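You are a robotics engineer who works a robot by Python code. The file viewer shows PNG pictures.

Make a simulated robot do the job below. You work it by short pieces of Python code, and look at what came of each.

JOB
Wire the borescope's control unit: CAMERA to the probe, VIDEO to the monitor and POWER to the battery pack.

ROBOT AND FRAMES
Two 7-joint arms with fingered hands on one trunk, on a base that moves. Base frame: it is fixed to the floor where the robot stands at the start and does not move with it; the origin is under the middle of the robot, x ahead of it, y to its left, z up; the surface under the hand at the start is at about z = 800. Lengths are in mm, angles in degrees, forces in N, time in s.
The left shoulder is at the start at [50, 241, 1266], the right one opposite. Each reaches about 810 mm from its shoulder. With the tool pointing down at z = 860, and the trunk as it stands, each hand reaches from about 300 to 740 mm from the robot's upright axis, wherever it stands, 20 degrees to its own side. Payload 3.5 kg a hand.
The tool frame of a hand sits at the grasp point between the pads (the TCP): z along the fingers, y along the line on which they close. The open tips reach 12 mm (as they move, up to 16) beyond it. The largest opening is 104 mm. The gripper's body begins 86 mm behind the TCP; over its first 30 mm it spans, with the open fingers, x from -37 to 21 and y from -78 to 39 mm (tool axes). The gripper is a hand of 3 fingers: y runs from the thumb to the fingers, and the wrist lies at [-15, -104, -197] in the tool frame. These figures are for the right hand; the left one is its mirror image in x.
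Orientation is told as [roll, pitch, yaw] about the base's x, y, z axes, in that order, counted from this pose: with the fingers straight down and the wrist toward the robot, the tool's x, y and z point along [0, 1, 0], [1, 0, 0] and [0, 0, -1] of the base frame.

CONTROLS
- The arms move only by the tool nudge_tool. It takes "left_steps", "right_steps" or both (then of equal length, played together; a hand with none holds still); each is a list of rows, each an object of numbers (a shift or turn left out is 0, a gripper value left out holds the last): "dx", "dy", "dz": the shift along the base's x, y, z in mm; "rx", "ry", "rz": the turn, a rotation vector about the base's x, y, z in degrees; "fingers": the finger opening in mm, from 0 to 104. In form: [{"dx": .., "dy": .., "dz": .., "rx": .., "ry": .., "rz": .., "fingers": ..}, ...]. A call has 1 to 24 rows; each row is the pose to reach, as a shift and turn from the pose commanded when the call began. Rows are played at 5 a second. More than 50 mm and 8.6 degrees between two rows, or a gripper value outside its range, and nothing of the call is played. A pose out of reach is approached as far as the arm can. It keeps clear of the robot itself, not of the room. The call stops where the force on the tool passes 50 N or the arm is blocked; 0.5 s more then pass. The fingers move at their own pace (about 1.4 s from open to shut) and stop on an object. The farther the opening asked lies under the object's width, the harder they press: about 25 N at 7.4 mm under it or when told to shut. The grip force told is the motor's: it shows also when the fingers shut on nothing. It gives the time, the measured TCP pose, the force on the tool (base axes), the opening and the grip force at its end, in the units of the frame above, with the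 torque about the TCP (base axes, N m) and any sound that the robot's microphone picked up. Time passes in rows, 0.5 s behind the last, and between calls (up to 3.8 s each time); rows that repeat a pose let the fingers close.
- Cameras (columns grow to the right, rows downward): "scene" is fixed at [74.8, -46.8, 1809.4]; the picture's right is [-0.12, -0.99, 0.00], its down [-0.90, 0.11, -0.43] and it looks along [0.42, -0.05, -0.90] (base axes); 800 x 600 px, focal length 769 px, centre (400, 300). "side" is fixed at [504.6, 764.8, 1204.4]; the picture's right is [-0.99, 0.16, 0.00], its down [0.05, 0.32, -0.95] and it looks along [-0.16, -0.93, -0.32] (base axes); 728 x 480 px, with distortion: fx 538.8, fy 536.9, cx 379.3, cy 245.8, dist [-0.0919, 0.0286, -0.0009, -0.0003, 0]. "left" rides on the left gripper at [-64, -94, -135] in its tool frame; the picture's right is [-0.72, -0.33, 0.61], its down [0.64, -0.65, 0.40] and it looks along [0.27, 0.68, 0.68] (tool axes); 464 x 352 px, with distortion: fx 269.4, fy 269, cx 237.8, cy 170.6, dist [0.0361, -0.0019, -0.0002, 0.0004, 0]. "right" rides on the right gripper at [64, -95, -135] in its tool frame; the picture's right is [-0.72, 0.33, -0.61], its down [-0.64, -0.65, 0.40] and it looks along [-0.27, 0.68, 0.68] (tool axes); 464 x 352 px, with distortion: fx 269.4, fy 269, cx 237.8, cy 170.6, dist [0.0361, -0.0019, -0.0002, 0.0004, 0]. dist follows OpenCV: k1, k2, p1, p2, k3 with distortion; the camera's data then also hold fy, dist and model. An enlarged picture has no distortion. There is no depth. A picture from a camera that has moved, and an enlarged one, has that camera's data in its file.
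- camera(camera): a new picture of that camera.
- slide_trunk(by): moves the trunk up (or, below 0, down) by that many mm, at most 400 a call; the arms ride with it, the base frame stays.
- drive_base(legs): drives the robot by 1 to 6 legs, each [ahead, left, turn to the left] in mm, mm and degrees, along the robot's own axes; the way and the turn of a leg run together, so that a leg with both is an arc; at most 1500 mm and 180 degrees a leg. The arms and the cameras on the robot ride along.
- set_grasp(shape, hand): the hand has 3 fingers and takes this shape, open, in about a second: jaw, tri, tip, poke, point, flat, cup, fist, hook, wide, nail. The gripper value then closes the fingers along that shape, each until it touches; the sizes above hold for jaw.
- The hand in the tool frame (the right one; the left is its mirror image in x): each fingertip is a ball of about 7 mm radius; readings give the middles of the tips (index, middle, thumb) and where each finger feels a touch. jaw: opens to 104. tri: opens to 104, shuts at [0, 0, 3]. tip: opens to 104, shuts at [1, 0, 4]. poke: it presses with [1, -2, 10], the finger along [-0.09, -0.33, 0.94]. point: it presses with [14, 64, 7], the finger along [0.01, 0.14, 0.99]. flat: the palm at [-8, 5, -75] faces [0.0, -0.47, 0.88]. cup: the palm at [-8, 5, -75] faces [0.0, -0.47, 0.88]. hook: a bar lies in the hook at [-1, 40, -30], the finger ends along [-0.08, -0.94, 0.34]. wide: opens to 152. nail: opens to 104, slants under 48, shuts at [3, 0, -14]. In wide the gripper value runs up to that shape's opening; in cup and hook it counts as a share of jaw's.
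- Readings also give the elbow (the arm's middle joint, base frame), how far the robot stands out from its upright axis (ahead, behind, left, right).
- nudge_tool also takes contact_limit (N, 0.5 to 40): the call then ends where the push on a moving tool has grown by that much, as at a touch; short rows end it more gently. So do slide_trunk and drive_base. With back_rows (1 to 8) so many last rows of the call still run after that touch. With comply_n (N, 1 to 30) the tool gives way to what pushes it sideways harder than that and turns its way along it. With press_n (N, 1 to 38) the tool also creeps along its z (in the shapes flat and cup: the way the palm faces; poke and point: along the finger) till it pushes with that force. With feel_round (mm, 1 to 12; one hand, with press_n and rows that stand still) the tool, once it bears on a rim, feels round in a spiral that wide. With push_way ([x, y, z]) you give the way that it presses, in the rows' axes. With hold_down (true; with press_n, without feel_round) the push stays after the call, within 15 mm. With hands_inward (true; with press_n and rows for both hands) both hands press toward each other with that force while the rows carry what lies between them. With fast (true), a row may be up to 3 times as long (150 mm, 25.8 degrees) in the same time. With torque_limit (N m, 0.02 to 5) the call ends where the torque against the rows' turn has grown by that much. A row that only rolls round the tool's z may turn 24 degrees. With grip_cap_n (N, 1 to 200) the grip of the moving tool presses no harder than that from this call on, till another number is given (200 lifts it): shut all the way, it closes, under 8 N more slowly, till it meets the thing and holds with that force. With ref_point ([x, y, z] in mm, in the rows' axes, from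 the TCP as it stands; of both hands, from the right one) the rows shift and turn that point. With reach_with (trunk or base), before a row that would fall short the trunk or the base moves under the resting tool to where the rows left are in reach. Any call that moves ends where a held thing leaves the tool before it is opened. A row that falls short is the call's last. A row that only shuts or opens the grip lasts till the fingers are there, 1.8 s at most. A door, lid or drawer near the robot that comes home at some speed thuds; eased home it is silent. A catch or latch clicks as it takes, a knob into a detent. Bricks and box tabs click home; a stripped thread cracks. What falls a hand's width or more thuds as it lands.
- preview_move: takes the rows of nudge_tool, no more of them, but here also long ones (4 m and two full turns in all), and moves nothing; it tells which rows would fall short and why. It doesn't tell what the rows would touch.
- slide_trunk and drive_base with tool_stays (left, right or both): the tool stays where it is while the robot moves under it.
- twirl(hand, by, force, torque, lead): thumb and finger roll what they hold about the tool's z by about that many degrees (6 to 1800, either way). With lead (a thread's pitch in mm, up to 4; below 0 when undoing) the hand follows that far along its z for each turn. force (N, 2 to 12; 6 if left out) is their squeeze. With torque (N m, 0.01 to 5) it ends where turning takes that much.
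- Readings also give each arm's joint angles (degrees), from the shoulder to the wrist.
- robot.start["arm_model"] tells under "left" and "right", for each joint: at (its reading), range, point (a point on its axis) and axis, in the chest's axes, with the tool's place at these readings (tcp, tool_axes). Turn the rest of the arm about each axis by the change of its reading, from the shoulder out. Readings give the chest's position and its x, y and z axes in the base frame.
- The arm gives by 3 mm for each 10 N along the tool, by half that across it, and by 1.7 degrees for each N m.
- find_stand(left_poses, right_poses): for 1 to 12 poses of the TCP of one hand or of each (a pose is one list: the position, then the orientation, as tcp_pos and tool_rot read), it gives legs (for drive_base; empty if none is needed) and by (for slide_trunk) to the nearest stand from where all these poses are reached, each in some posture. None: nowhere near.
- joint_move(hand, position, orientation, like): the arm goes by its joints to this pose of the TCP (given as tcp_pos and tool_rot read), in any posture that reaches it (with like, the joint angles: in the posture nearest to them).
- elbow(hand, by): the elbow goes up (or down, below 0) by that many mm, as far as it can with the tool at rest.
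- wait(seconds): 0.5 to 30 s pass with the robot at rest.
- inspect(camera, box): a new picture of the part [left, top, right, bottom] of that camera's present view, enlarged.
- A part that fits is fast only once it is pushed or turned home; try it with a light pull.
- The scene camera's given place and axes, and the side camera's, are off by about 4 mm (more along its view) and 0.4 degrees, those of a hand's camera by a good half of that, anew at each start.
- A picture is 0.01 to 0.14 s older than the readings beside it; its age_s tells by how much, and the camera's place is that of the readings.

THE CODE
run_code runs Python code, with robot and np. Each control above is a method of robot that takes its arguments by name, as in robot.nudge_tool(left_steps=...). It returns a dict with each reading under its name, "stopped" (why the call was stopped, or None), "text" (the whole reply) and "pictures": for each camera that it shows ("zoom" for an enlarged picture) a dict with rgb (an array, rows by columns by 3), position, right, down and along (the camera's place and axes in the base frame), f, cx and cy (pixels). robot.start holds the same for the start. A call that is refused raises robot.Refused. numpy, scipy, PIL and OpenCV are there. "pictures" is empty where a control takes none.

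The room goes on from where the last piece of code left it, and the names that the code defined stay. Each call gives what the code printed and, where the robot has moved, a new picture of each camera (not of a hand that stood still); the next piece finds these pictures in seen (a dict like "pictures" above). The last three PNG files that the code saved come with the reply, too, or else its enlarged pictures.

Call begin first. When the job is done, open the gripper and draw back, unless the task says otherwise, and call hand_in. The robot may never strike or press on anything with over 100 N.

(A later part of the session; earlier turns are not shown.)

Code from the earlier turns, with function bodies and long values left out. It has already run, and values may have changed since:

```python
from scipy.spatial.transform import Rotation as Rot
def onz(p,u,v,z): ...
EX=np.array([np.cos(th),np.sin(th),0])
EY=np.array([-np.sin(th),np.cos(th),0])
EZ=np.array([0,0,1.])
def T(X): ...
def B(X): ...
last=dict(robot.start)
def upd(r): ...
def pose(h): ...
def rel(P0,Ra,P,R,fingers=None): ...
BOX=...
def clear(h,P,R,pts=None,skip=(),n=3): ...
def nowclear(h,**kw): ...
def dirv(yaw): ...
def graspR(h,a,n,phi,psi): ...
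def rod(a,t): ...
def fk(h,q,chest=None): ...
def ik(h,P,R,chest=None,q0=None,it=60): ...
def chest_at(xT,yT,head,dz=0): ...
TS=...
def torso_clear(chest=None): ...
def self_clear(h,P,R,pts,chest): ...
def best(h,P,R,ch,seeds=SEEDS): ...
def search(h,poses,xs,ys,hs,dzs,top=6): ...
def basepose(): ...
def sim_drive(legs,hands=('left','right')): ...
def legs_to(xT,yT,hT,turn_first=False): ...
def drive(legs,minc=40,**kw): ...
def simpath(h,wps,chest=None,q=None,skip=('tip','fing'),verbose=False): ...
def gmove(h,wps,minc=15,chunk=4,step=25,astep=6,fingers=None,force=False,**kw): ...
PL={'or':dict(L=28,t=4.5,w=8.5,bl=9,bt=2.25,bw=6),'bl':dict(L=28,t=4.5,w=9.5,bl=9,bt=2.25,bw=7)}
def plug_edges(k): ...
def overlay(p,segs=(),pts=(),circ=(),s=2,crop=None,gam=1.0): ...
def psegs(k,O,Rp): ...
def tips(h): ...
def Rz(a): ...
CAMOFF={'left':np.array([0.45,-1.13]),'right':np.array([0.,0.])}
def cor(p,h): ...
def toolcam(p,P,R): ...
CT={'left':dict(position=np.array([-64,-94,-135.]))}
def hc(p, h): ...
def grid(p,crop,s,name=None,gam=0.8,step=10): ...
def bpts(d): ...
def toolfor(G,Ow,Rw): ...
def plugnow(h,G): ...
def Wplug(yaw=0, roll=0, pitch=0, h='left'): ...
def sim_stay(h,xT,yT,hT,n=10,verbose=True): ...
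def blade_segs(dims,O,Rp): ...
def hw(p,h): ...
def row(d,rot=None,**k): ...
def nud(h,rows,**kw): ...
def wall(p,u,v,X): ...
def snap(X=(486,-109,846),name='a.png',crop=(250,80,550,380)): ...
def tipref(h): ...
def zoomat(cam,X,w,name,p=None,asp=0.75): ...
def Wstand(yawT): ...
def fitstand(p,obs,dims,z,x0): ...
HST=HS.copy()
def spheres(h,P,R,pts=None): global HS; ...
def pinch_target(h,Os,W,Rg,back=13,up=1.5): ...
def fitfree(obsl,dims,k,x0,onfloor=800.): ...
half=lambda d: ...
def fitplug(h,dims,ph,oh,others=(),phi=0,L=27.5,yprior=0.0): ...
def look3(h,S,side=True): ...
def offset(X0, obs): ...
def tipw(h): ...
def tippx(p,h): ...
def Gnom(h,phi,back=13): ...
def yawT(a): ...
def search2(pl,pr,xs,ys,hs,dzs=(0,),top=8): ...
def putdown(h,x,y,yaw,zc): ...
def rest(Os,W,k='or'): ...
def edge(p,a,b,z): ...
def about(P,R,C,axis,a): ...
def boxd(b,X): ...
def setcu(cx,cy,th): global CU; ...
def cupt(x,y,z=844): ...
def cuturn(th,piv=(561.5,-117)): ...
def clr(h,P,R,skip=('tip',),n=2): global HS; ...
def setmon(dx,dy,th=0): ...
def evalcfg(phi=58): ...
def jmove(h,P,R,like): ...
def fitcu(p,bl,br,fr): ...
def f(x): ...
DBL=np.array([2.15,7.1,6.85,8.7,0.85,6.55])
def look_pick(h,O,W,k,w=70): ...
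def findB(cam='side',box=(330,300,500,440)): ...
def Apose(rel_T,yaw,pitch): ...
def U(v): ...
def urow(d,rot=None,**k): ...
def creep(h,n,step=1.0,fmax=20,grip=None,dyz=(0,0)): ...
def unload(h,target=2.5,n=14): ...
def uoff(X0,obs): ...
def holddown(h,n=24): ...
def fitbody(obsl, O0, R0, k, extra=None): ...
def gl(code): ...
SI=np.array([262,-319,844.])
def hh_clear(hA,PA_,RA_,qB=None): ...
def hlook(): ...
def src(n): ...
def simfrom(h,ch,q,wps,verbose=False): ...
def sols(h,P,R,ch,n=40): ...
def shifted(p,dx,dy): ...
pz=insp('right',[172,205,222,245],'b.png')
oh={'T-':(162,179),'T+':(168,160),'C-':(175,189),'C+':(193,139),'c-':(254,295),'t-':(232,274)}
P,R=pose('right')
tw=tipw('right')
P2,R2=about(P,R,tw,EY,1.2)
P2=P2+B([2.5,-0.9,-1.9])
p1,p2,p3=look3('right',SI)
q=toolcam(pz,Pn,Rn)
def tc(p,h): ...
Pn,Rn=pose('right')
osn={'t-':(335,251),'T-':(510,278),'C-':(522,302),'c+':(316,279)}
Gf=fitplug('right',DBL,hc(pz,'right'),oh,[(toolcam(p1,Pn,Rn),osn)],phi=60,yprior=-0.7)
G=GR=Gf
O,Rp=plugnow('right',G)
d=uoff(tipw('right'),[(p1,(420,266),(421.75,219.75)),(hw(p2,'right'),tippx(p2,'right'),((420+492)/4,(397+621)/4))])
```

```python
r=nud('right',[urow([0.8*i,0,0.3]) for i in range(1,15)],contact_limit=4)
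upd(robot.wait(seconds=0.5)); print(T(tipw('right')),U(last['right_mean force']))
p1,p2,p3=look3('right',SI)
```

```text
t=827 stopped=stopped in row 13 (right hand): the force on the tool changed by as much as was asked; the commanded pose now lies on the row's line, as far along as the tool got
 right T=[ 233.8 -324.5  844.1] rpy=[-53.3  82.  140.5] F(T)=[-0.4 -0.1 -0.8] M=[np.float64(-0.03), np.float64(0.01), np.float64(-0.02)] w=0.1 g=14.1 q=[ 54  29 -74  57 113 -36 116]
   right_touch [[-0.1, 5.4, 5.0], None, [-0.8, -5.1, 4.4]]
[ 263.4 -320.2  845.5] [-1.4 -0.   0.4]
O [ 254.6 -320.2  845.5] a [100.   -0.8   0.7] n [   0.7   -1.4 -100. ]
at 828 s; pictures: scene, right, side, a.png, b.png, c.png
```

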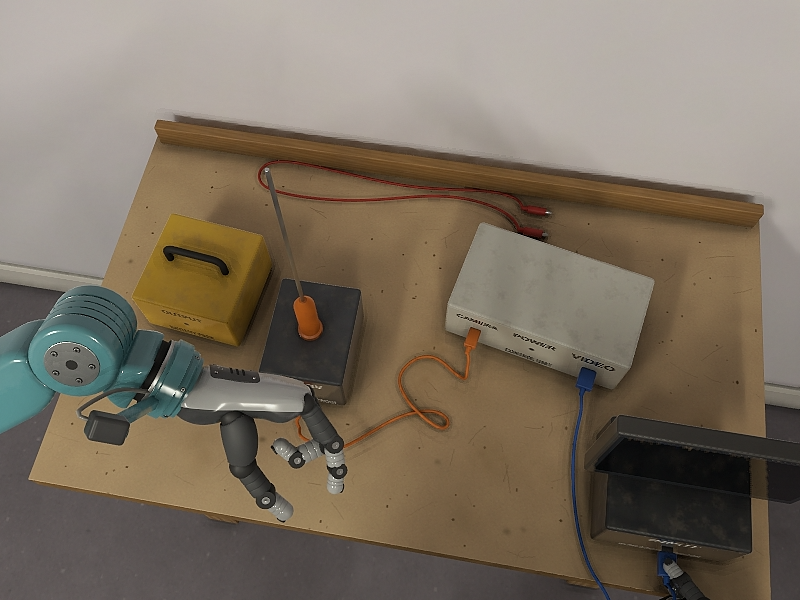

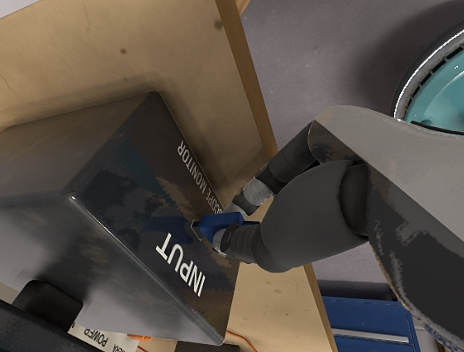

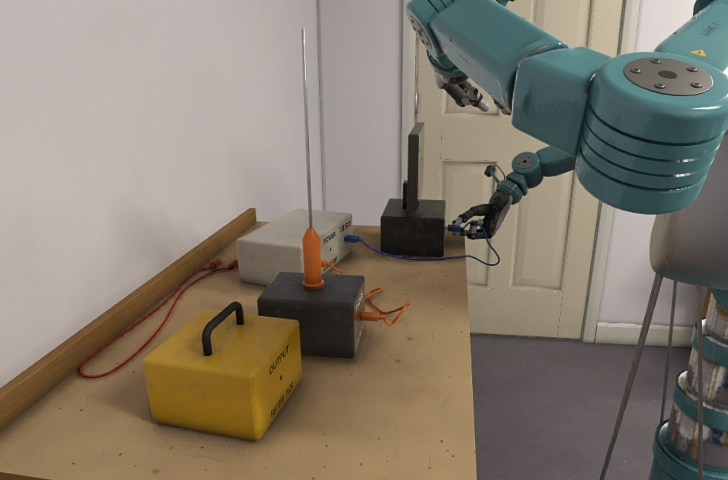

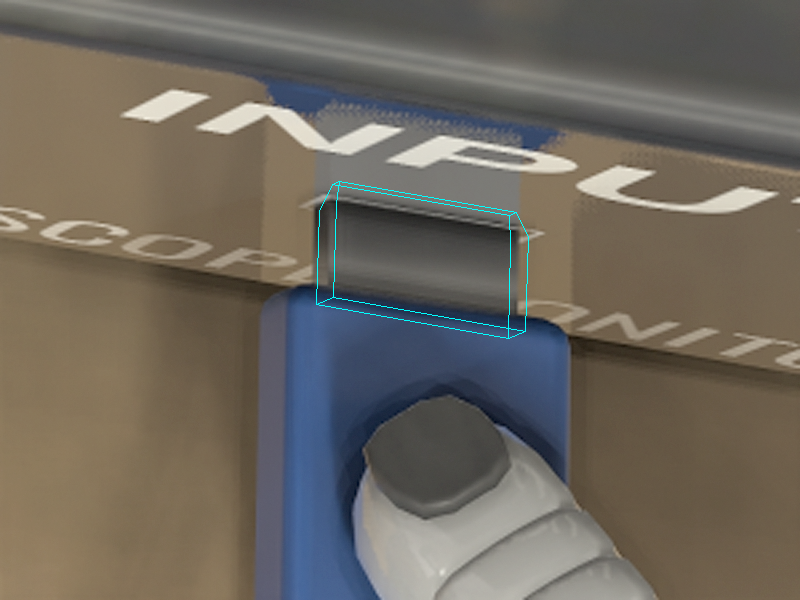

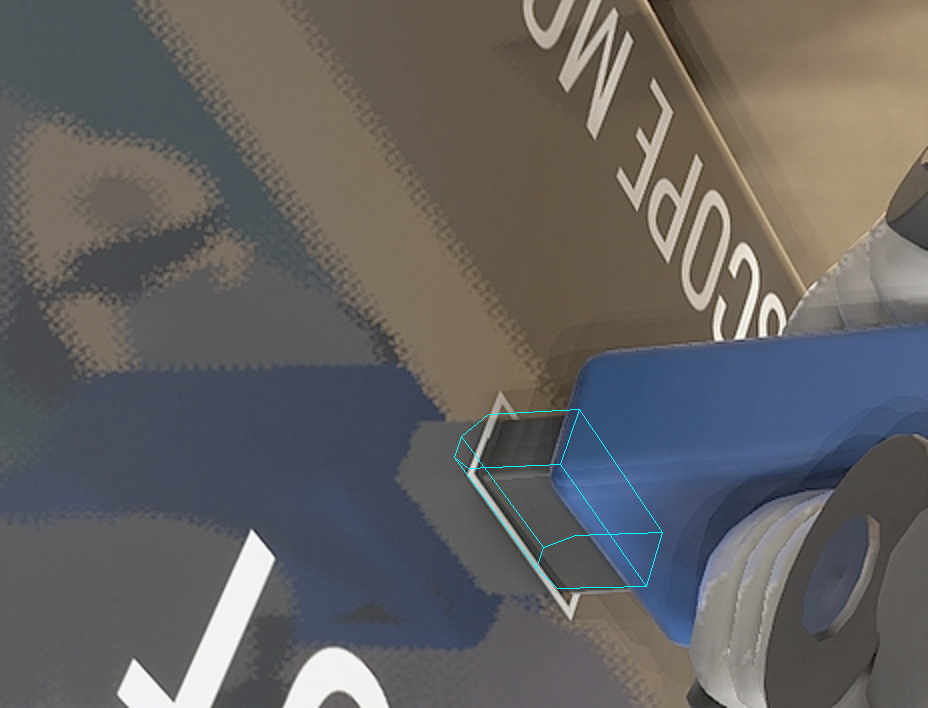

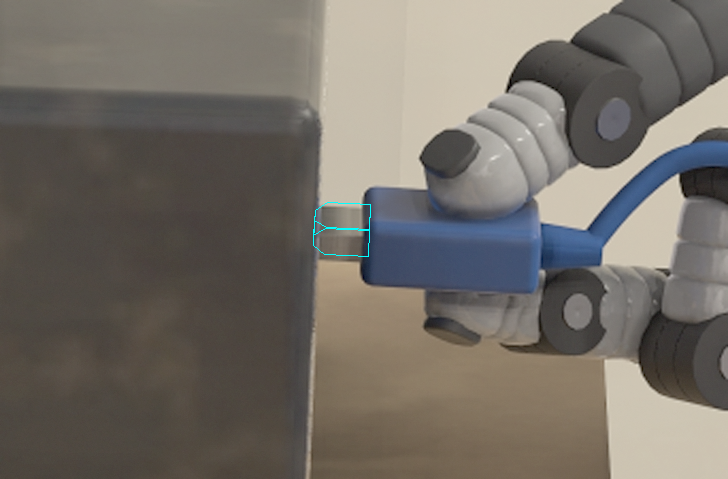

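```python
r=creep('right',9,step=1.0,fmax=12.5,grip=19,dyz=(0.0,0.15))
p1,p2,p3=look3('right',SI)
```

```text
0 [ 234.2 -323.4  844.5] F [-3.  -0.5  0.1] w 0.1 [1.0, 8.3, 5.3] [-2.1, -10.9, 3.6] None
1 [ 234.6 -323.4  844.3] F [-4.5  0.1 -0.6] w 0.1 [1.0, 8.3, 5.3] [-2.1, -10.9, 3.6] None
2 [ 234.8 -323.5  844.5] F [-5.7  0.   0.2] w 0.1 [1.0, 8.3, 5.3] [-2.1, -10.9, 3.6] None
3 [ 234.  -324.7  843.1] F [-7.  -0.5  0.5] w 0.1 [1.0, 8.3, 5.3] [-2.1, -10.9, 3.6] None
4 [ 234.1 -324.3  843.5] F [-8.2 -0.1  0.3] w 0.1 [1.0, 8.3, 5.3] [-2.1, -10.9, 3.6] None
5 [ 235.9 -325.5  845. ] F [-9.5 -0.9  0.1] w 0.1 [1.0, 8.3, 5.3] [-2.1, -10.9, 3.6] None
6 [ 236.5 -325.5  844.9] F [-11.4  -1.4   0.4] w 0.1 [1.0, 8.3, 5.3] [-2.1, -10.9, 3.6] None
7 [ 236.6 -325.   845.1] F [-12.2  -1.2   0.1] w 0.1 [1.0, 8.3, 5.3] [-2.1, -10.9, 3.6] None
8 [ 239.5 -323.8  844.7] F [-10.5  -0.5  -0.1] w 0.1 [1.0, 8.3, 5.3] [-1.1, -10.3, 3.1] snap
O [ 260.7 -321.1  845.5] a [100.    0.2   0.9] n [   0.9   -1.3 -100. ]
at 834 s; pictures: scene, right, side, a.png, b.png, c.png
```

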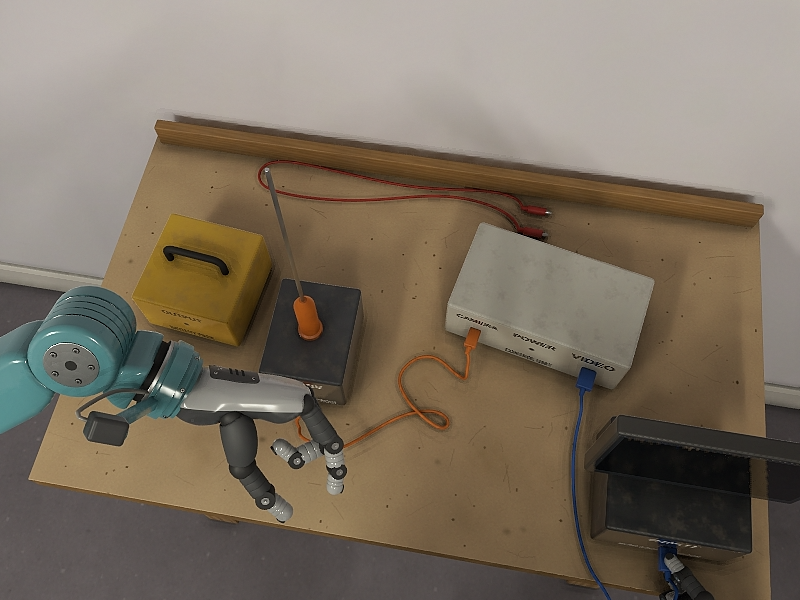

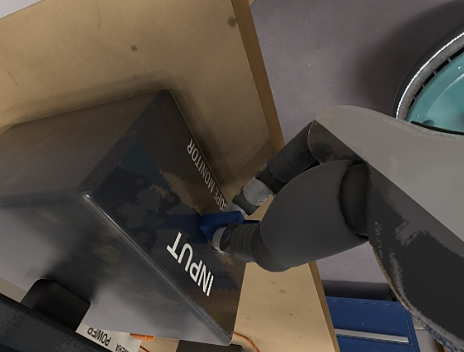

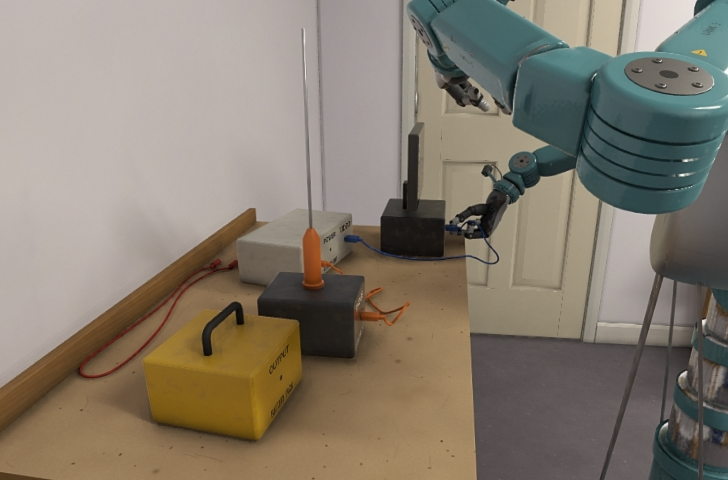

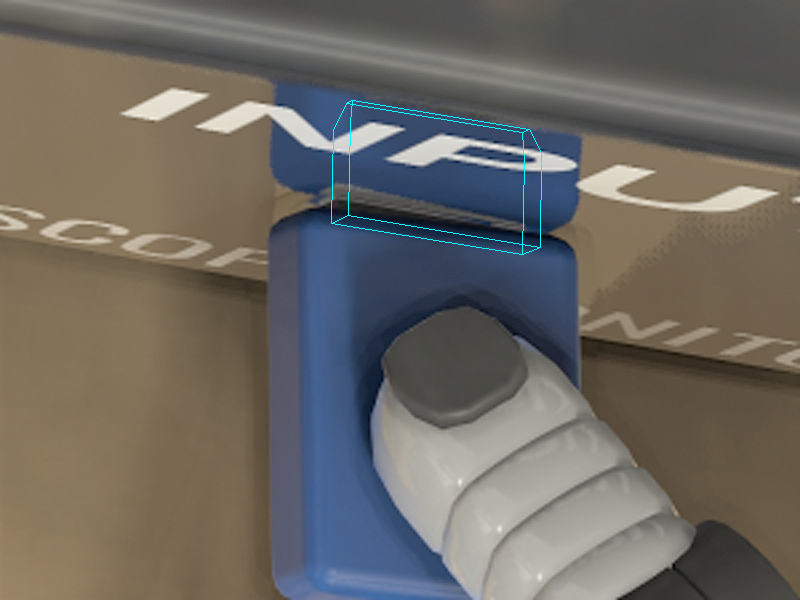

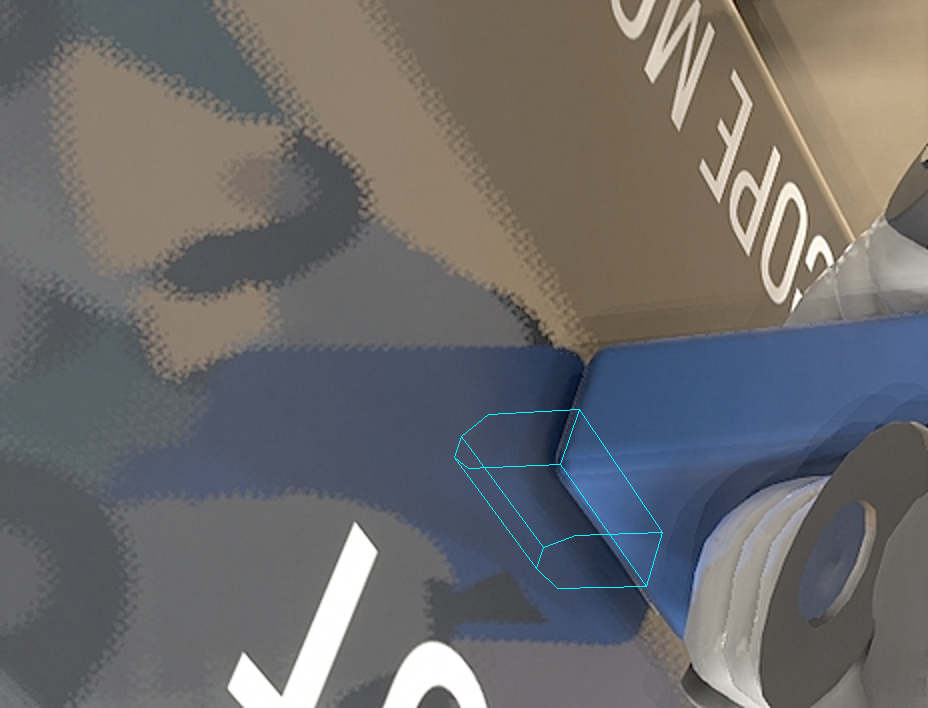

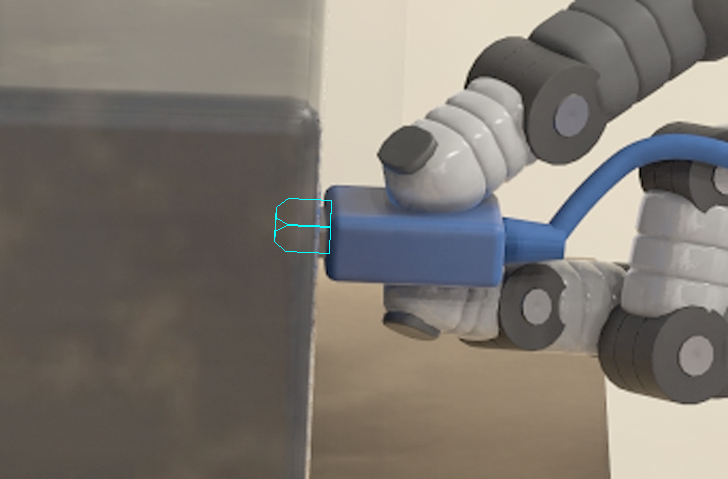

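```python
r=creep('right',1,step=0.8,fmax=12.5)
pA=zoomat('side',B(SI)-6*EX,30,'a.png')
unload('right')
pB=zoomat('side',B(SI)-6*EX,30,'b.png')
```

```text
0 [ 239.5 -323.8  844.7] F [-8.8  0.3  0.6] w 0.1 [1.0, 8.3, 5.3] [-1.1, -10.3, 3.1] None
[ 239.2 -323.6  845. ] [-5.7 -0.3 -0.1]
[ 238.2 -323.7  846. ] [-3.9  0.4  0.3]
[ 238.  -323.3  846.4] [-1.3 -0.3 -0.1]
[ 237.9 -323.3  846.3] [-0.5  0.7 -0. ]
[ 237.8 -323.4  846.2] [ 1.7  0.4 -0.3]
[ 238.  -322.1  845.5] [ 2.9 -0.3  0.1]
at 839 s; pictures: scene, side, a.png, b.png
```

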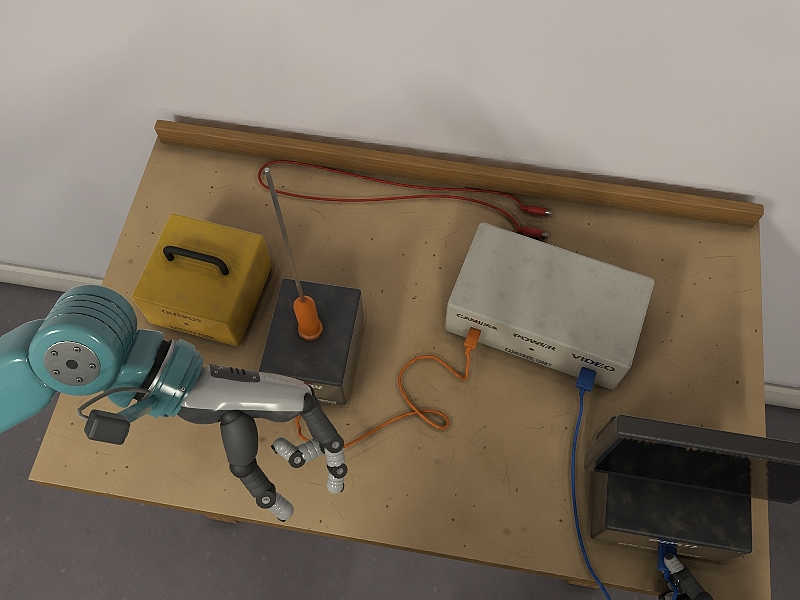

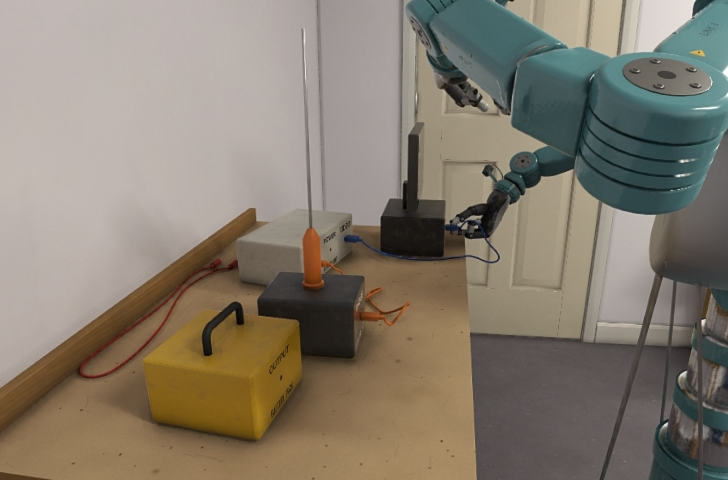

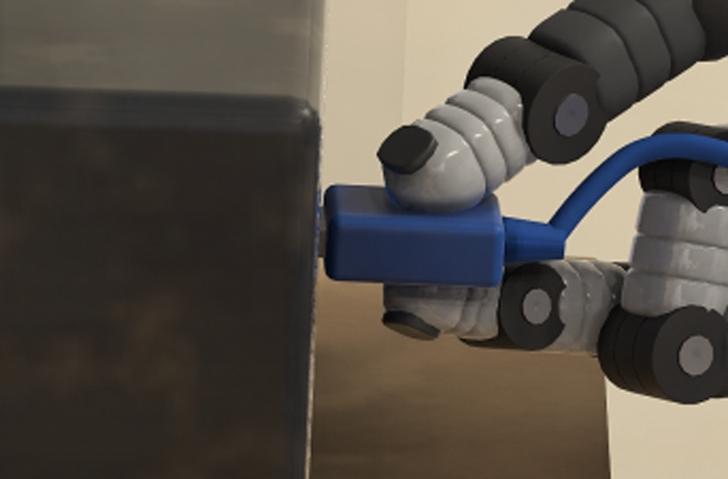

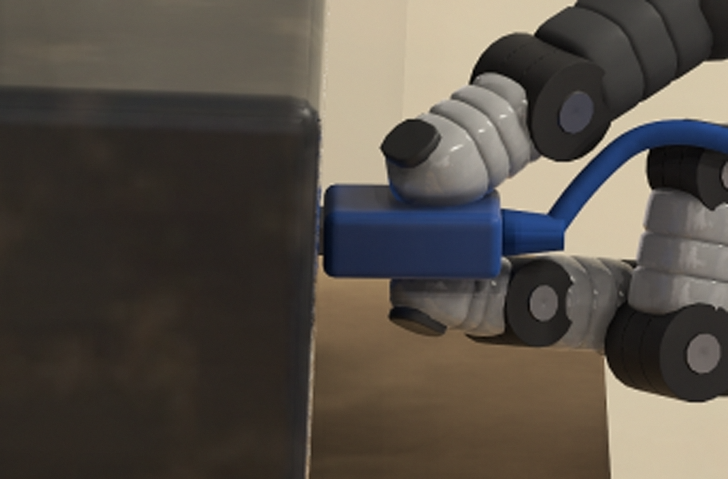

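```python
pA=zoomat('side',B(cupt(-76,-80)),30,'a.png')
pB=zoomat('side',B([378,157,844]),40,'b.png')
pC=zoomat('scene',B(cupt(-76,-80)),36,'c.png')
```

```text
at 839 s; pictures: a.png, b.png, c.png
```

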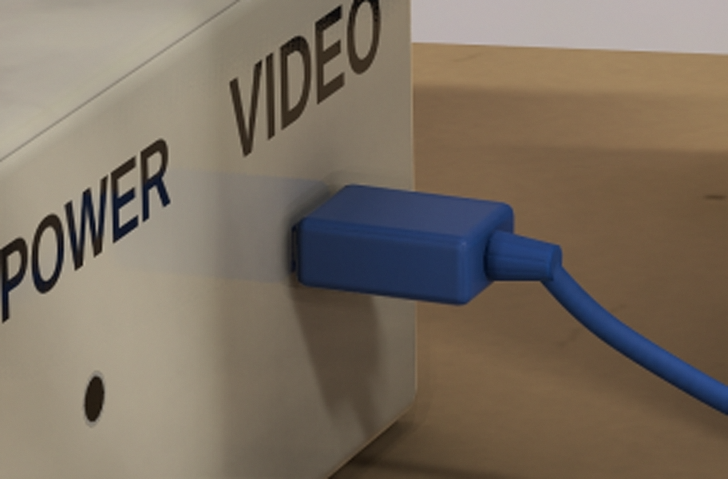

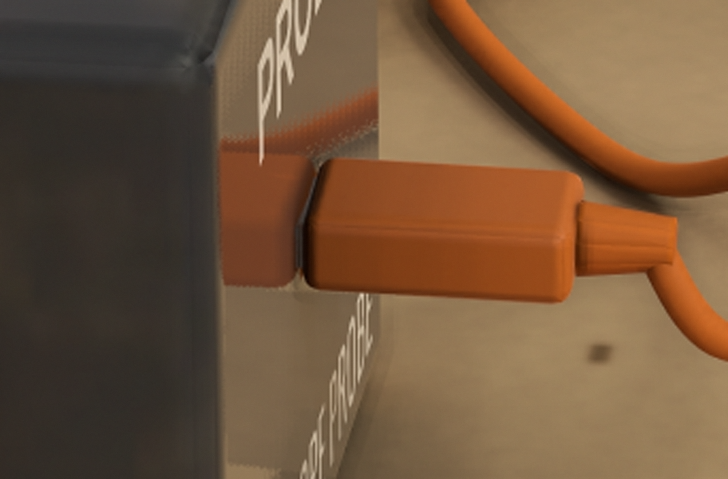

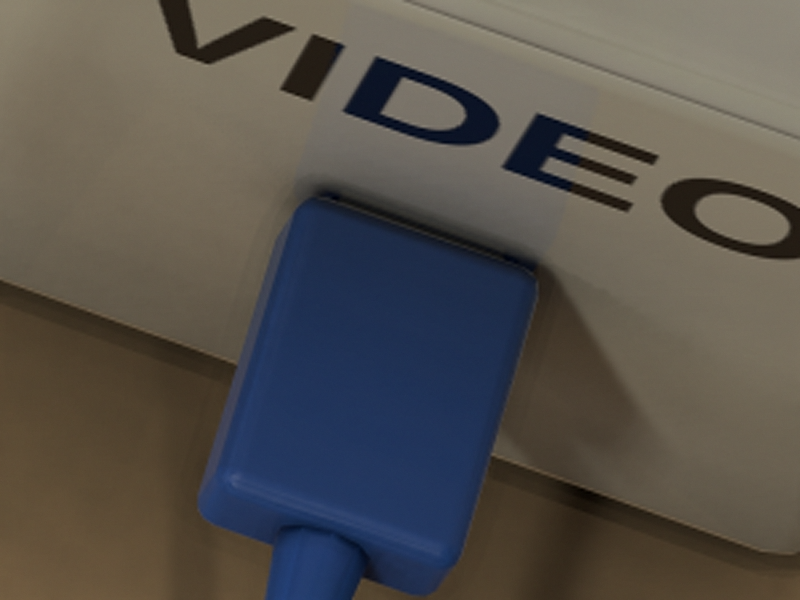

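```python
r=nud('right',[urow([1.5,0,0])]*3)
r=nud('right',[{'fingers':float(f)} for f in (4,8,12,16,20,20)])
r=nud('right',[urow([-0.35*d,-d,0]) for d in (3,7,12,20,30,42,55)],contact_limit=4)
```

```text
t=840 stopped=None
 right T=[ 238.2 -322.2  845.3] rpy=[-54.2  82.3 139.5] F(T)=[ 0.7  0.1 -1.1] M=[np.float64(0.02), np.float64(0.01), np.float64(-0.03)] w=0.1 g=19.1 q=[ 54  28 -74  56 113 -37 116]
   right_mean force [ 0.8 -0.2  0.6]
   right_touch [[0.7, 5.9, 5.4], None, [0.2, -4.8, 3.7]]
t=843 stopped=None
 right T=[ 238.  -322.1  845.4] rpy=[-54.4  82.4 139.5] F(T)=[ 0.4 -0.3  0.4] M=[np.float64(-0.03), np.float64(0.03), np.float64(0.0)] w=20.0 g=0.1 q=[ 54  28 -74  56 113 -37 116]
   right_mean force [-0.1 -0.2 -0.2]
t=846 stopped=None
 right T=[ 219.5 -377.2  847.5] rpy=[-54.8  82.2 139.1] F(T)=[ 1.2 -0.4  0.6] M=[np.float64(-0.01), np.float64(0.01), np.float64(0.0)] w=20.0 g=0.0 q=[ 53  30 -67  48 118 -46 105]
at 846 s; pictures: scene, right, side
```

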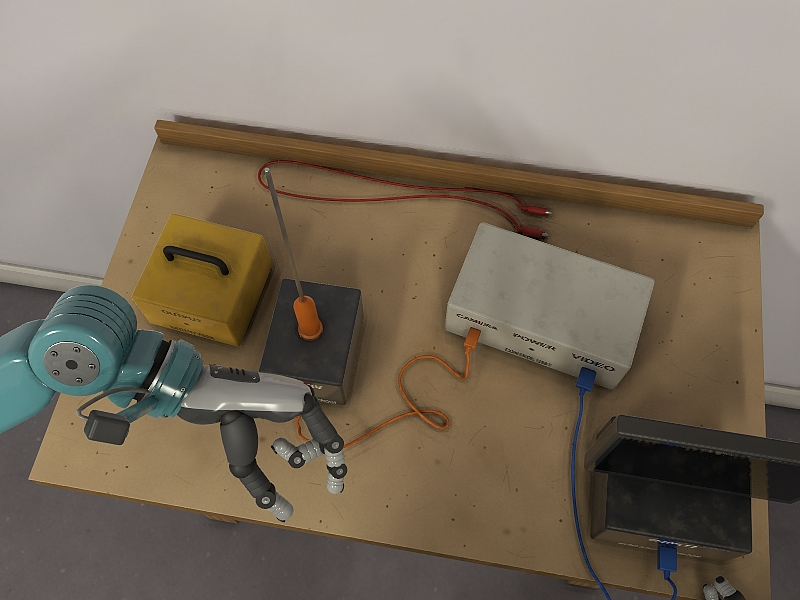

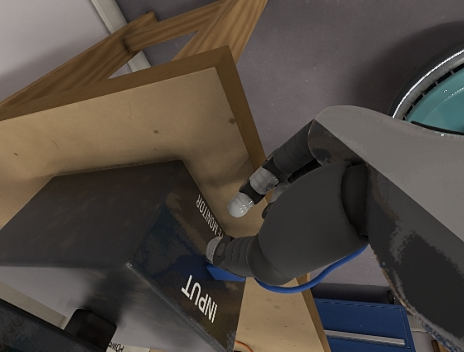

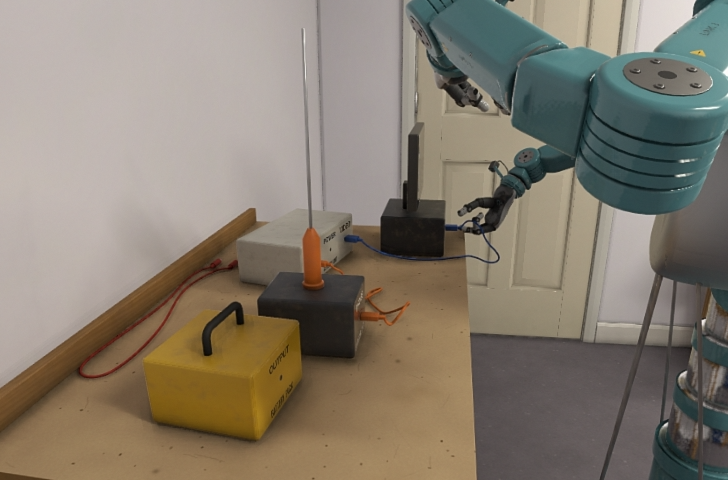

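```python
P,R=pose('right')
r=gmove('right',[(P+B([-25,-20,5]),None),(P+B([-60,-10,120]),None),(P+B([-110,20,230]),None)],minc=25)
BOX['blin']=(222,262,-330,-310,838,850)
pr=zoomat('scene',B([715,-115,806]),110,'a.png'); grid(pr,(0,0,800,600),1,'a.png',step=50)
ps_=zoomat('side',B([715,-115,806]),70,'b.png')
```

```text
sim (('hand/table', 83), ('fing/table', 29), np.float64(0.3), array([ 68,  69, -70, 110, 108, -47, 149]))
t=850 stopped=None
 right T=[ 109.8 -358.4 1073.3] rpy=[-54.1  82.3 139.8] F(T)=[-0.8  0.1  0.8] M=[np.float64(-0.01), np.float64(0.0), np.float64(0.03)] w=20.1 g=0.0 q=[ 68  69 -70 110 108 -46 148]
 clear [('tip/screen', 201), ('fing/screen', 212), ('tip/mon', 224)] elbow [-334.  -465.9 1209.3]
at 850 s; pictures: scene, right, side, a.png, b.png
```

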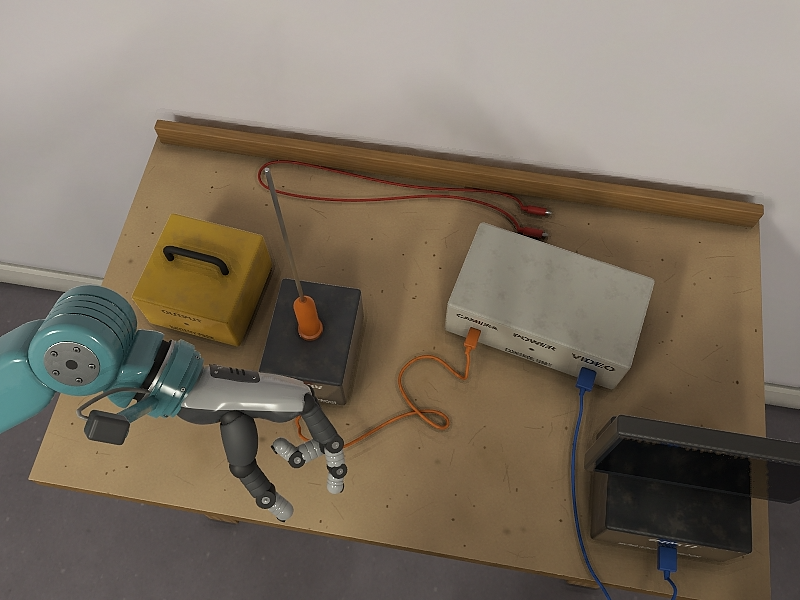

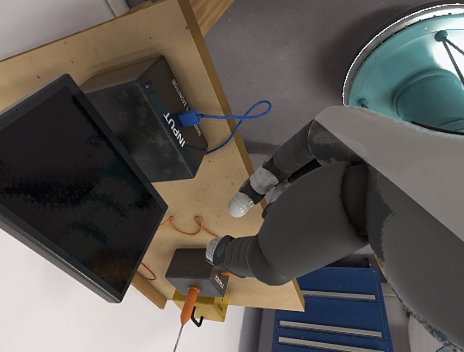

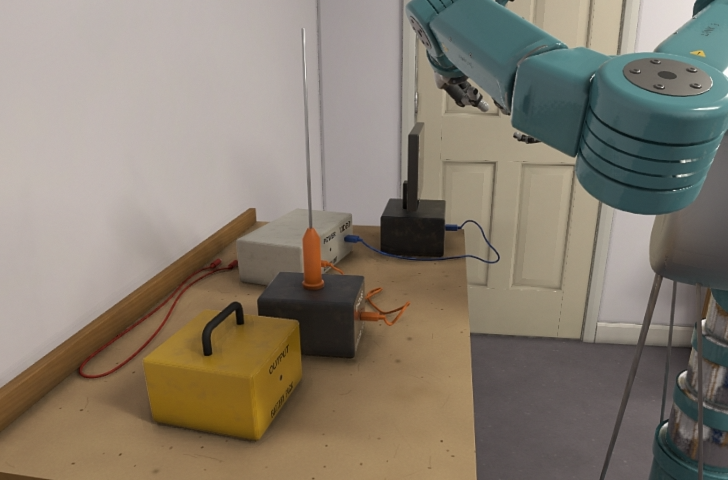

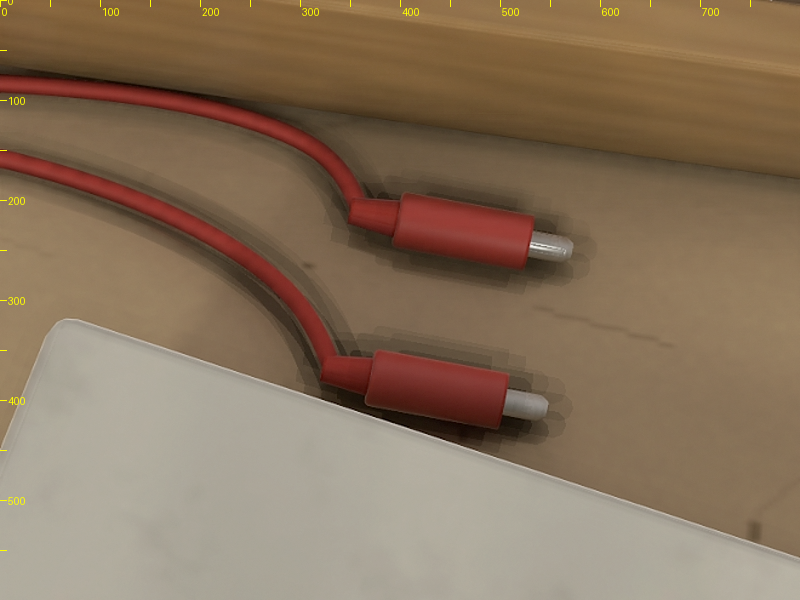

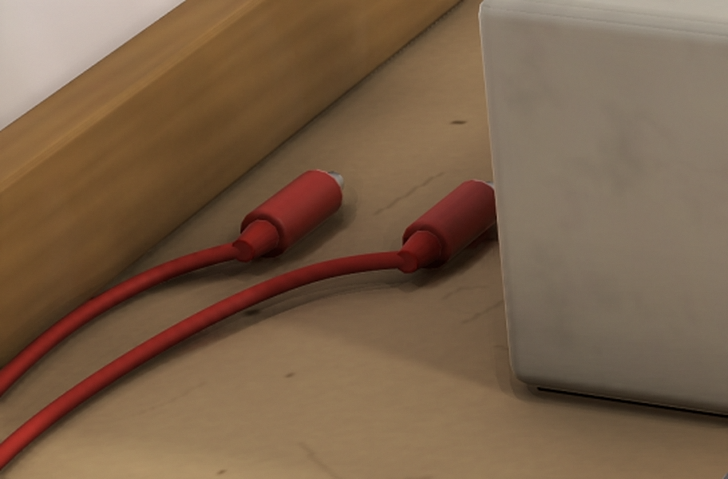

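```python
for nm,uv in [('near',[(504,401),(371,377),(548,407),(324,369),(505,373),(499,429)]),('far',[(530,242),(397,219),(573,249),(350,211),(533,215),(526,268)])]:
    print(nm,[T(onz(pr,u,v,806.5)) for u,v in uv])
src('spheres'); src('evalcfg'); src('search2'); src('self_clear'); print(TS)
BOX['blloop']=(115,262,-340,-235,800,865)
```

```text
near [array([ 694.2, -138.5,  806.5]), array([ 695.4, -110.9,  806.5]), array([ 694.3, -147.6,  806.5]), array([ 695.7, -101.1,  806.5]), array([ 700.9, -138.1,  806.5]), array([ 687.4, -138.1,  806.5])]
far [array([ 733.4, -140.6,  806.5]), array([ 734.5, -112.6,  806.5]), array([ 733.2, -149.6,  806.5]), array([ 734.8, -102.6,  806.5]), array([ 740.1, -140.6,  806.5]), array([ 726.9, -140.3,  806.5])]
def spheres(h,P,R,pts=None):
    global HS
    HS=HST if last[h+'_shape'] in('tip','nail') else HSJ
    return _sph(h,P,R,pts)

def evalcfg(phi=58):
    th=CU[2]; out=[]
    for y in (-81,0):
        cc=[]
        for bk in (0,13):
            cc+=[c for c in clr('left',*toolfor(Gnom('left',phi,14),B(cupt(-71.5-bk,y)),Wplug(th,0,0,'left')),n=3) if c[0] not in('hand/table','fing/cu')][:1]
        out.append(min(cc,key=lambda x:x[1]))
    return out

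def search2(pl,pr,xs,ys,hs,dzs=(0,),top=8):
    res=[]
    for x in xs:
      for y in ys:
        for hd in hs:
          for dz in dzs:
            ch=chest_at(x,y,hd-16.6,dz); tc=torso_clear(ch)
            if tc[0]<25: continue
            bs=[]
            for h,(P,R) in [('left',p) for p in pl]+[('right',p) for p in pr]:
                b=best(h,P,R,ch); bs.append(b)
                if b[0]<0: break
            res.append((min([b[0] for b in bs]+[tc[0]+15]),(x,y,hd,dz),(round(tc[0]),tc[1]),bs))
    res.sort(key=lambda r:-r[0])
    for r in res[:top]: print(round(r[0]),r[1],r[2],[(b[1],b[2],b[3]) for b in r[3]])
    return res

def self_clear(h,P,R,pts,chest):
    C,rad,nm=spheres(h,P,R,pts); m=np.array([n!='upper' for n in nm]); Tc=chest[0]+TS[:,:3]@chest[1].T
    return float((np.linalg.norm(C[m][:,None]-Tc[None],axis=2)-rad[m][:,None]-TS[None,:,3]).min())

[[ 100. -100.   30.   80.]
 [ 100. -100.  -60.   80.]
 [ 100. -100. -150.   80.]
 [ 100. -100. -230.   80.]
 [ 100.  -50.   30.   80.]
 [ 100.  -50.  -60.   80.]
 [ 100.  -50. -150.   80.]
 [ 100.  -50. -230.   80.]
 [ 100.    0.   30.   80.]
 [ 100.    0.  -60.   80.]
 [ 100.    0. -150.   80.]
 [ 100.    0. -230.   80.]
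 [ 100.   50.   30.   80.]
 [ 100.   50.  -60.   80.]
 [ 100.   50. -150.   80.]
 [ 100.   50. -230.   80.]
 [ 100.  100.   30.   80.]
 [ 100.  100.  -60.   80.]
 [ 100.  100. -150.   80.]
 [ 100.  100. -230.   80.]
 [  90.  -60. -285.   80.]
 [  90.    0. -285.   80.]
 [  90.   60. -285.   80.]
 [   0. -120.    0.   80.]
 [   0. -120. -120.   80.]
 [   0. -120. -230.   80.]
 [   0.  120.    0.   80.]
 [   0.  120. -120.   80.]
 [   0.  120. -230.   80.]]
at 850 s; pictures: none, as the robot has not moved
```

```python
PL['rd']={'L':28,'t':6.6,'w':6.6,'bl':9,'bt':2.8,'bw':2.8}
print(HST)
ON=B([694.2,-138.5,806.6]); aN=B([-1.2,-27.6,0]); aN/=np.linalg.norm(aN)
OF=B([733.4,-140.6,806.6]); aF=B([-1.1,-28,0]); aF/=np.linalg.norm(aF)
def rgrasp(h,O,a,phi,psi=0,back=15,up=2.0,side=1):
    n=np.cross(EZ,a)*side; Rg=graspR(h,a,n,phi,psi); mid=np.array([-0.5 if h=='left' else 0.5,-0.5,3.5])
    return O-back*a+up*EZ-Rg@mid,Rg
for nm,O_,a_ in (('near',ON,aN),('far',OF,aF)):
    for phi in (0,20,35,45,58):
        for psi in (0,15,-15):
            P_,R_=rgrasp('left',O_,a_,phi,psi)
            print(nm,phi,psi,T(R_[:,2]).round(2),clear('left',P_,R_,None,skip=('tip',),n=4))
```

```text
[[   1.     8.5    4.3    7. ]
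 [  -8.4   -2.4  -59.     7. ]
 [   0.    -9.5    2.5    7. ]
 [   3.    18.   -10.     8.5]
 [ -10.    -2.   -40.     8.5]
 [   7.    29.   -33.     9. ]
 [ -13.    22.   -32.     9. ]
 [  10.    31.   -57.     9. ]
 [ -16.    32.   -57.     9. ]
 [  13.    31.   -82.    11. ]
 [ -18.    31.   -82.    11. ]
 [   0.   -17.6  -18.7    9. ]
 [   0.   -31.   -48.    11. ]
 [   0.   -30.   -75.    15. ]
 [   0.     0.   -95.    24. ]
 [  -5.   -35.  -110.    30. ]
 [ -15.   -55.  -131.    42. ]
 [  64.   -95.  -135.    22. ]
 [  40.   -85.  -140.    14. ]
 [  70.  -108.  -148.    18. ]]
near 0 0 [ 0.  0. -1.] [('hand/cu', 9), ('fing/cu', 11), ('fing/table', 15), ('flange/cu', 31)]
near 0 15 [ 0.3 -0.  -1. ] [('hand/cu', -10), ('fing/cu', -8), ('cam/cu', 7), ('flange/cu', 8)]
near 0 -15 [-0.3  0.  -1. ] [('fing/table', 9), ('fing/rail', 24), ('fing/cu', 29), ('hand/cu', 31)]
near 20 0 [-0.  -0.3 -0.9] [('hand/cu', -2), ('fing/cu', 7), ('fing/table', 15), ('flange/cu', 16)]
near 20 15 [ 0.2 -0.3 -0.9] [('hand/cu', -19), ('fing/cu', -12), ('flange/cu', -6), ('wrist/cu', 13)]
near 20 -15 [-0.3 -0.3 -0.9] [('fing/table', 10), ('hand/cu', 15), ('fing/rail', 17), ('fing/cu', 25)]
near 35 0 [-0.  -0.6 -0.8] [('hand/cu', -20), ('flange/cu', -2), ('fing/cu', 4), ('fing/table', 14)]
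near 35 15 [ 0.2 -0.6 -0.8] [('hand/cu', -36), ('flange/cu', -25), ('fing/cu', -14), ('wrist/cu', -9)]
near 35 -15 [-0.3 -0.5 -0.8] [('hand/cu', -1), ('fing/table', 9), ('fing/rail', 13), ('flange/cu', 15)]
near 45 0 [-0.  -0.7 -0.7] [('hand/cu', -20), ('flange/cu', -3), ('fing/cu', 2), ('fing/table', 12)]
near 45 15 [ 0.2 -0.7 -0.7] [('hand/cu', -38), ('flange/cu', -30), ('wrist/cu', -17), ('fing/cu', -16)]
near 45 -15 [-0.3 -0.7 -0.7] [('hand/cu', 1), ('fing/table', 9), ('fing/rail', 9), ('flange/cu', 16)]
near 58 0 [-0.  -0.8 -0.5] [('hand/cu', -9), ('fing/cu', 0), ('fing/table', 8), ('flange/cu', 11)]
near 58 15 [ 0.2 -0.8 -0.5] [('hand/cu', -25), ('fing/cu', -17), ('flange/cu', -15), ('wrist/cu', -7)]
near 58 -15 [-0.3 -0.8 -0.5] [('fing/rail', 3), ('fing/table', 4), ('hand/cu', 15), ('fing/cu', 20)]
far 0 0 [ 0.  0. -1.] [('fing/rail', 1), ('fing/table', 15), ('hand/cu', 24), ('fing/wall', 33)]
far 0 15 [ 0.3 -0.  -1. ] [('hand/cu', -6), ('cam/cu', 7), ('flange/cu', 8), ('fing/rail', 8)]
far 0 -15 [-0.3  0.  -1. ] [('fing/rail', -8), ('fing/table', 9), ('fing/wall', 12), ('hand/wall', 26)]
far 20 0 [-0.  -0.3 -0.9] [('fing/rail', -1), ('hand/cu', 9), ('fing/table', 15), ('flange/cu', 18)]
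far 20 15 [ 0.2 -0.3 -0.9] [('hand/cu', -19), ('flange/cu', -6), ('fing/rail', 8), ('wrist/cu', 13)]
far 20 -15 [-0.3 -0.3 -0.9] [('fing/rail', -10), ('fing/table', 10), ('fing/wall', 11), ('hand/wall', 25)]
far 35 0 [-0.  -0.6 -0.8] [('hand/cu', -6), ('fing/rail', -2), ('flange/cu', 1), ('fing/table', 14)]
far 35 15 [ 0.2 -0.6 -0.8] [('hand/cu', -36), ('flange/cu', -25), ('wrist/cu', -8), ('fing/rail', 8)]
far 35 -15 [-0.3 -0.5 -0.8] [('fing/rail', -10), ('fing/table', 9), ('fing/wall', 10), ('hand/wall', 24)]
far 45 0 [-0.  -0.7 -0.7] [('fing/rail', -5), ('hand/cu', -4), ('flange/cu', 2), ('fing/table', 12)]
far 45 15 [ 0.2 -0.7 -0.7] [('hand/cu', -30), ('flange/cu', -25), ('wrist/cu', -13), ('fing/rail', 5)]
far 45 -15 [-0.3 -0.7 -0.7] [('fing/rail', -12), ('fing/table', 9), ('fing/wall', 10), ('hand/rail', 17)]
far 58 0 [-0.  -0.8 -0.5] [('fing/rail', -13), ('fing/table', 8), ('hand/cu', 8), ('hand/rail', 13)]
far 58 15 [ 0.2 -0.8 -0.5] [('hand/cu', -17), ('flange/cu', -9), ('wrist/cu', -1), ('cam/cu', 1)]
far 58 -15 [-0.3 -0.8 -0.5] [('fing/rail', -21), ('hand/rail', 0), ('fing/table', 4), ('fing/wall', 10)]
at 850 s; pictures: none, as the robot has not moved
```

```python
for phi in (0,8,15):
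    for psi in (-8,-12):
        P_,R_=rgrasp('left',ON,aN,phi,psi); print('near',phi,psi,clear('left',P_,R_,None,skip=('tip',),n=4))
for phi in (-15,-8,0):
    for psi in (4,8,12):
        P_,R_=rgrasp('left',OF,aF,phi,psi); print('far',phi,psi,clear('left',P_,R_,None,skip=('tip',),n=4))
pN=rgrasp('left',ON,aN,5,-10); pF=rgrasp('left',OF,aF,0,6)
rs=search('left',[pN,pF],(-10,-40),(-500,-400,-300,-200,-120),(-15,0,15),(0,-100),top=12)
```

```text
near 0 -8 [('fing/table', 12), ('hand/cu', 21), ('fing/cu', 22), ('fing/rail', 28)]
near 0 -12 [('fing/table', 10), ('fing/rail', 25), ('fing/cu', 26), ('hand/cu', 26)]
near 8 -8 [('fing/table', 12), ('hand/cu', 17), ('fing/cu', 20), ('fing/rail', 28)]
near 8 -12 [('fing/table', 11), ('hand/cu', 22), ('fing/cu', 24), ('fing/rail', 25)]
near 15 -8 [('hand/cu', 11), ('fing/table', 12), ('fing/cu', 19), ('fing/rail', 27)]
near 15 -12 [('fing/table', 11), ('hand/cu', 16), ('fing/rail', 23), ('fing/cu', 23)]
far -15 4 [('fing/rail', 1), ('cam/cu', 9), ('fing/table', 15), ('hand/cu', 18)]
far -15 8 [('cam/cu', 1), ('fing/rail', 4), ('hand/cu', 10), ('fing/table', 16)]
far -15 12 [('cam/cu', -7), ('hand/cu', 1), ('fing/rail', 7), ('flange/cu', 12)]
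far -8 4 [('fing/rail', 3), ('fing/table', 15), ('hand/cu', 18), ('cam/cu', 19)]
far -8 8 [('fing/rail', 6), ('hand/cu', 10), ('cam/cu', 12), ('fing/table', 17)]
far -8 12 [('hand/cu', 1), ('cam/cu', 3), ('fing/rail', 7), ('flange/cu', 14)]
far 0 4 [('fing/rail', 4), ('hand/cu', 16), ('fing/table', 16), ('flange/cu', 27)]
far 0 8 [('fing/rail', 6), ('hand/cu', 7), ('fing/table', 17), ('flange/cu', 20)]
far 0 12 [('hand/cu', -1), ('fing/rail', 7), ('flange/cu', 13), ('cam/cu', 13)]
1 (-10, -500, -15, -100) (31, 'blloop') [(array([ 74,  54, -73,  41,  90, -50,  -4]), ('upper/screen', 1), 239), (array([ 74,  58, -83,  52,  80, -28,  12]), ('upper/screen', 13), 246)]
1 (-10, -300, -15, 0) (32, 'blloop') [(array([ 61,  15, -11,  17,  23, -47,   0]), ('elbow/screen', 66), 138), (array([ 61,  23, -66,  28,  43, -27,  33]), ('fore/cu', 60), 147)]
-999 (-10, -500, -15, 0) (89, 'blloop') [(None, None, None)]
-999 (-10, -500, 0, 0) (72, 'blloop') [(None, None, None)]
-999 (-10, -500, 15, 0) (64, 'blloop') [(None, None, None)]
-999 (-10, -400, -15, 0) (36, 'blloop') [(None, None, None)]
-999 (-10, -400, 0, 0) (35, 'blloop') [(None, None, None)]
-999 (-10, -400, 15, 0) (41, 'blloop') [(None, None, None)]
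-999 (-10, -300, 0, 0) (35, 'blloop') [(None, None, None)]
-999 (-10, -300, 15, 0) (32, 'blloop') [(None, None, None)]
-999 (-10, -200, -15, 0) (36, 'blloop') [(None, None, None)]
-999 (-10, -200, 0, 0) (35, 'blloop') [(None, None, None)]
at 850 s; pictures: none, as the robot has not moved
```

```python
rs=search('left',[pN,pF],(-20,-70),(-350,-280,-200,-120),(-25,-40,-55),(0,-50),top=14)
print(last['stands out'])
```

```text
61 (-70, -280, -55, 0) (58, 'blloop') [(array([ -5,  58,  15,  55,  59, -47,  17]), ('fore/cu', 85), 235), (array([ 44,  79, -94,  59,  25, -13, 107]), ('fore/cu', 61), 275)]
61 (-70, -200, -55, 0) (58, 'blloop') [(array([  6,  54,   7,  59,  47, -52,  28]), ('fore/cu', 85), 228), (array([  6,  52,   4,  61,  24, -40,  44]), ('fore/cu', 61), 220)]
61 (-70, -120, -55, 0) (75, 'blloop') [(array([ 22,  40,  15,  57,  25, -61,  25]), ('fore/cu', 85), 193), (array([ 26,  25,  34,  58,  -4, -48,  16]), ('fore/cu', 61), 139)]
60 (-20, -350, -55, 0) (47, 'blloop') [(array([-30,  54,  34,  67,  64, -45,  14]), ('upper/screen', 67), 229), (array([-33,  55,  26,  70,  40, -27,  39]), ('fore/cu', 60), 230)]
60 (-20, -120, -40, 0) (58, 'blloop') [(array([ 34,  22,   6,  60,  10, -66,  24]), ('fore/cu', 85), 128), (array([ 33,  28, -12,  60,   2, -51,  44]), ('fore/cu', 60), 145)]
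60 (-70, -280, -40, 0) (53, 'blloop') [(array([ 56,  59, -80,  41,  89, -33,  22]), ('fore/cu', 85), 244), (array([ 31,  43,  -9,  45,  28, -36,  23]), ('fore/cu', 60), 202)]
60 (-70, -200, -40, 0) (55, 'blloop') [(array([ 41,  37,  -8,  41,  31, -54,  18]), ('fore/cu', 85), 186), (array([ 38,  35, -10,  44,  15, -40,  30]), ('fore/cu', 60), 176)]
60 (-70, -120, -40, -50) (56, 'blloop') [(array([ 46,  30,  -3,  53,  18, -67,  24]), ('elbow/phandle', 85), 168), (array([ 43,  30, -11,  54,   7, -53,  36]), ('fore/cu', 60), 166)]
59 (-20, -120, -55, 0) (56, 'blloop') [(array([ 11,  32,  24,  76,  18, -69,  27]), ('elbow/phandle', 71), 156), (array([ 17,  17,  37,  76,  -6, -55,  17]), ('fore/cu', 59), 102)]
57 (-70, -120, -55, -50) (42, 'blloop') [(array([ 19,  41,  20,  70,  25, -72,  26]), ('elbow/phandle', 70), 200), (array([ 17,  41,  14,  72,  12, -58,  36]), ('fore/cu', 60), 194)]
56 (-20, -200, -25, 0) (41, 'blloop') [(array([ 49,  17,  -5,  40,  14, -57,  15]), ('fore/cu', 85), 126), (array([ 58,  30, -67,  42,  28, -37,  57]), ('fore/cu', 61), 164)]
51 (-20, -350, -40, 0) (36, 'blloop') [(array([ 37,  74, -67,  61,  83, -28,  29]), ('fore/cu', 85), 268), (array([  7,  52,  -1,  64,  34, -36,  30]), ('fore/cu', 60), 221)]
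50 (-20, -280, -55, 0) (35, 'blloop') [(array([-23,  54,  26,  74,  53, -49,  29]), ('fore/cu', 85), 227), (array([-23,  53,  20,  76,  27, -37,  48]), ('fore/cu', 60), 222)]
50 (-20, -200, -55, 0) (35, 'blloop') [(array([ -2,  39,  29,  77,  31, -64,  25]), ('fore/cu', 85), 176), (array([ -4,  38,  24,  78,  14, -50,  36]), ('fore/cu', 61), 169)]
[517.0, 240.0, 598.0, 582.0]
at 850 s; pictures: none, as the robot has not moved
```

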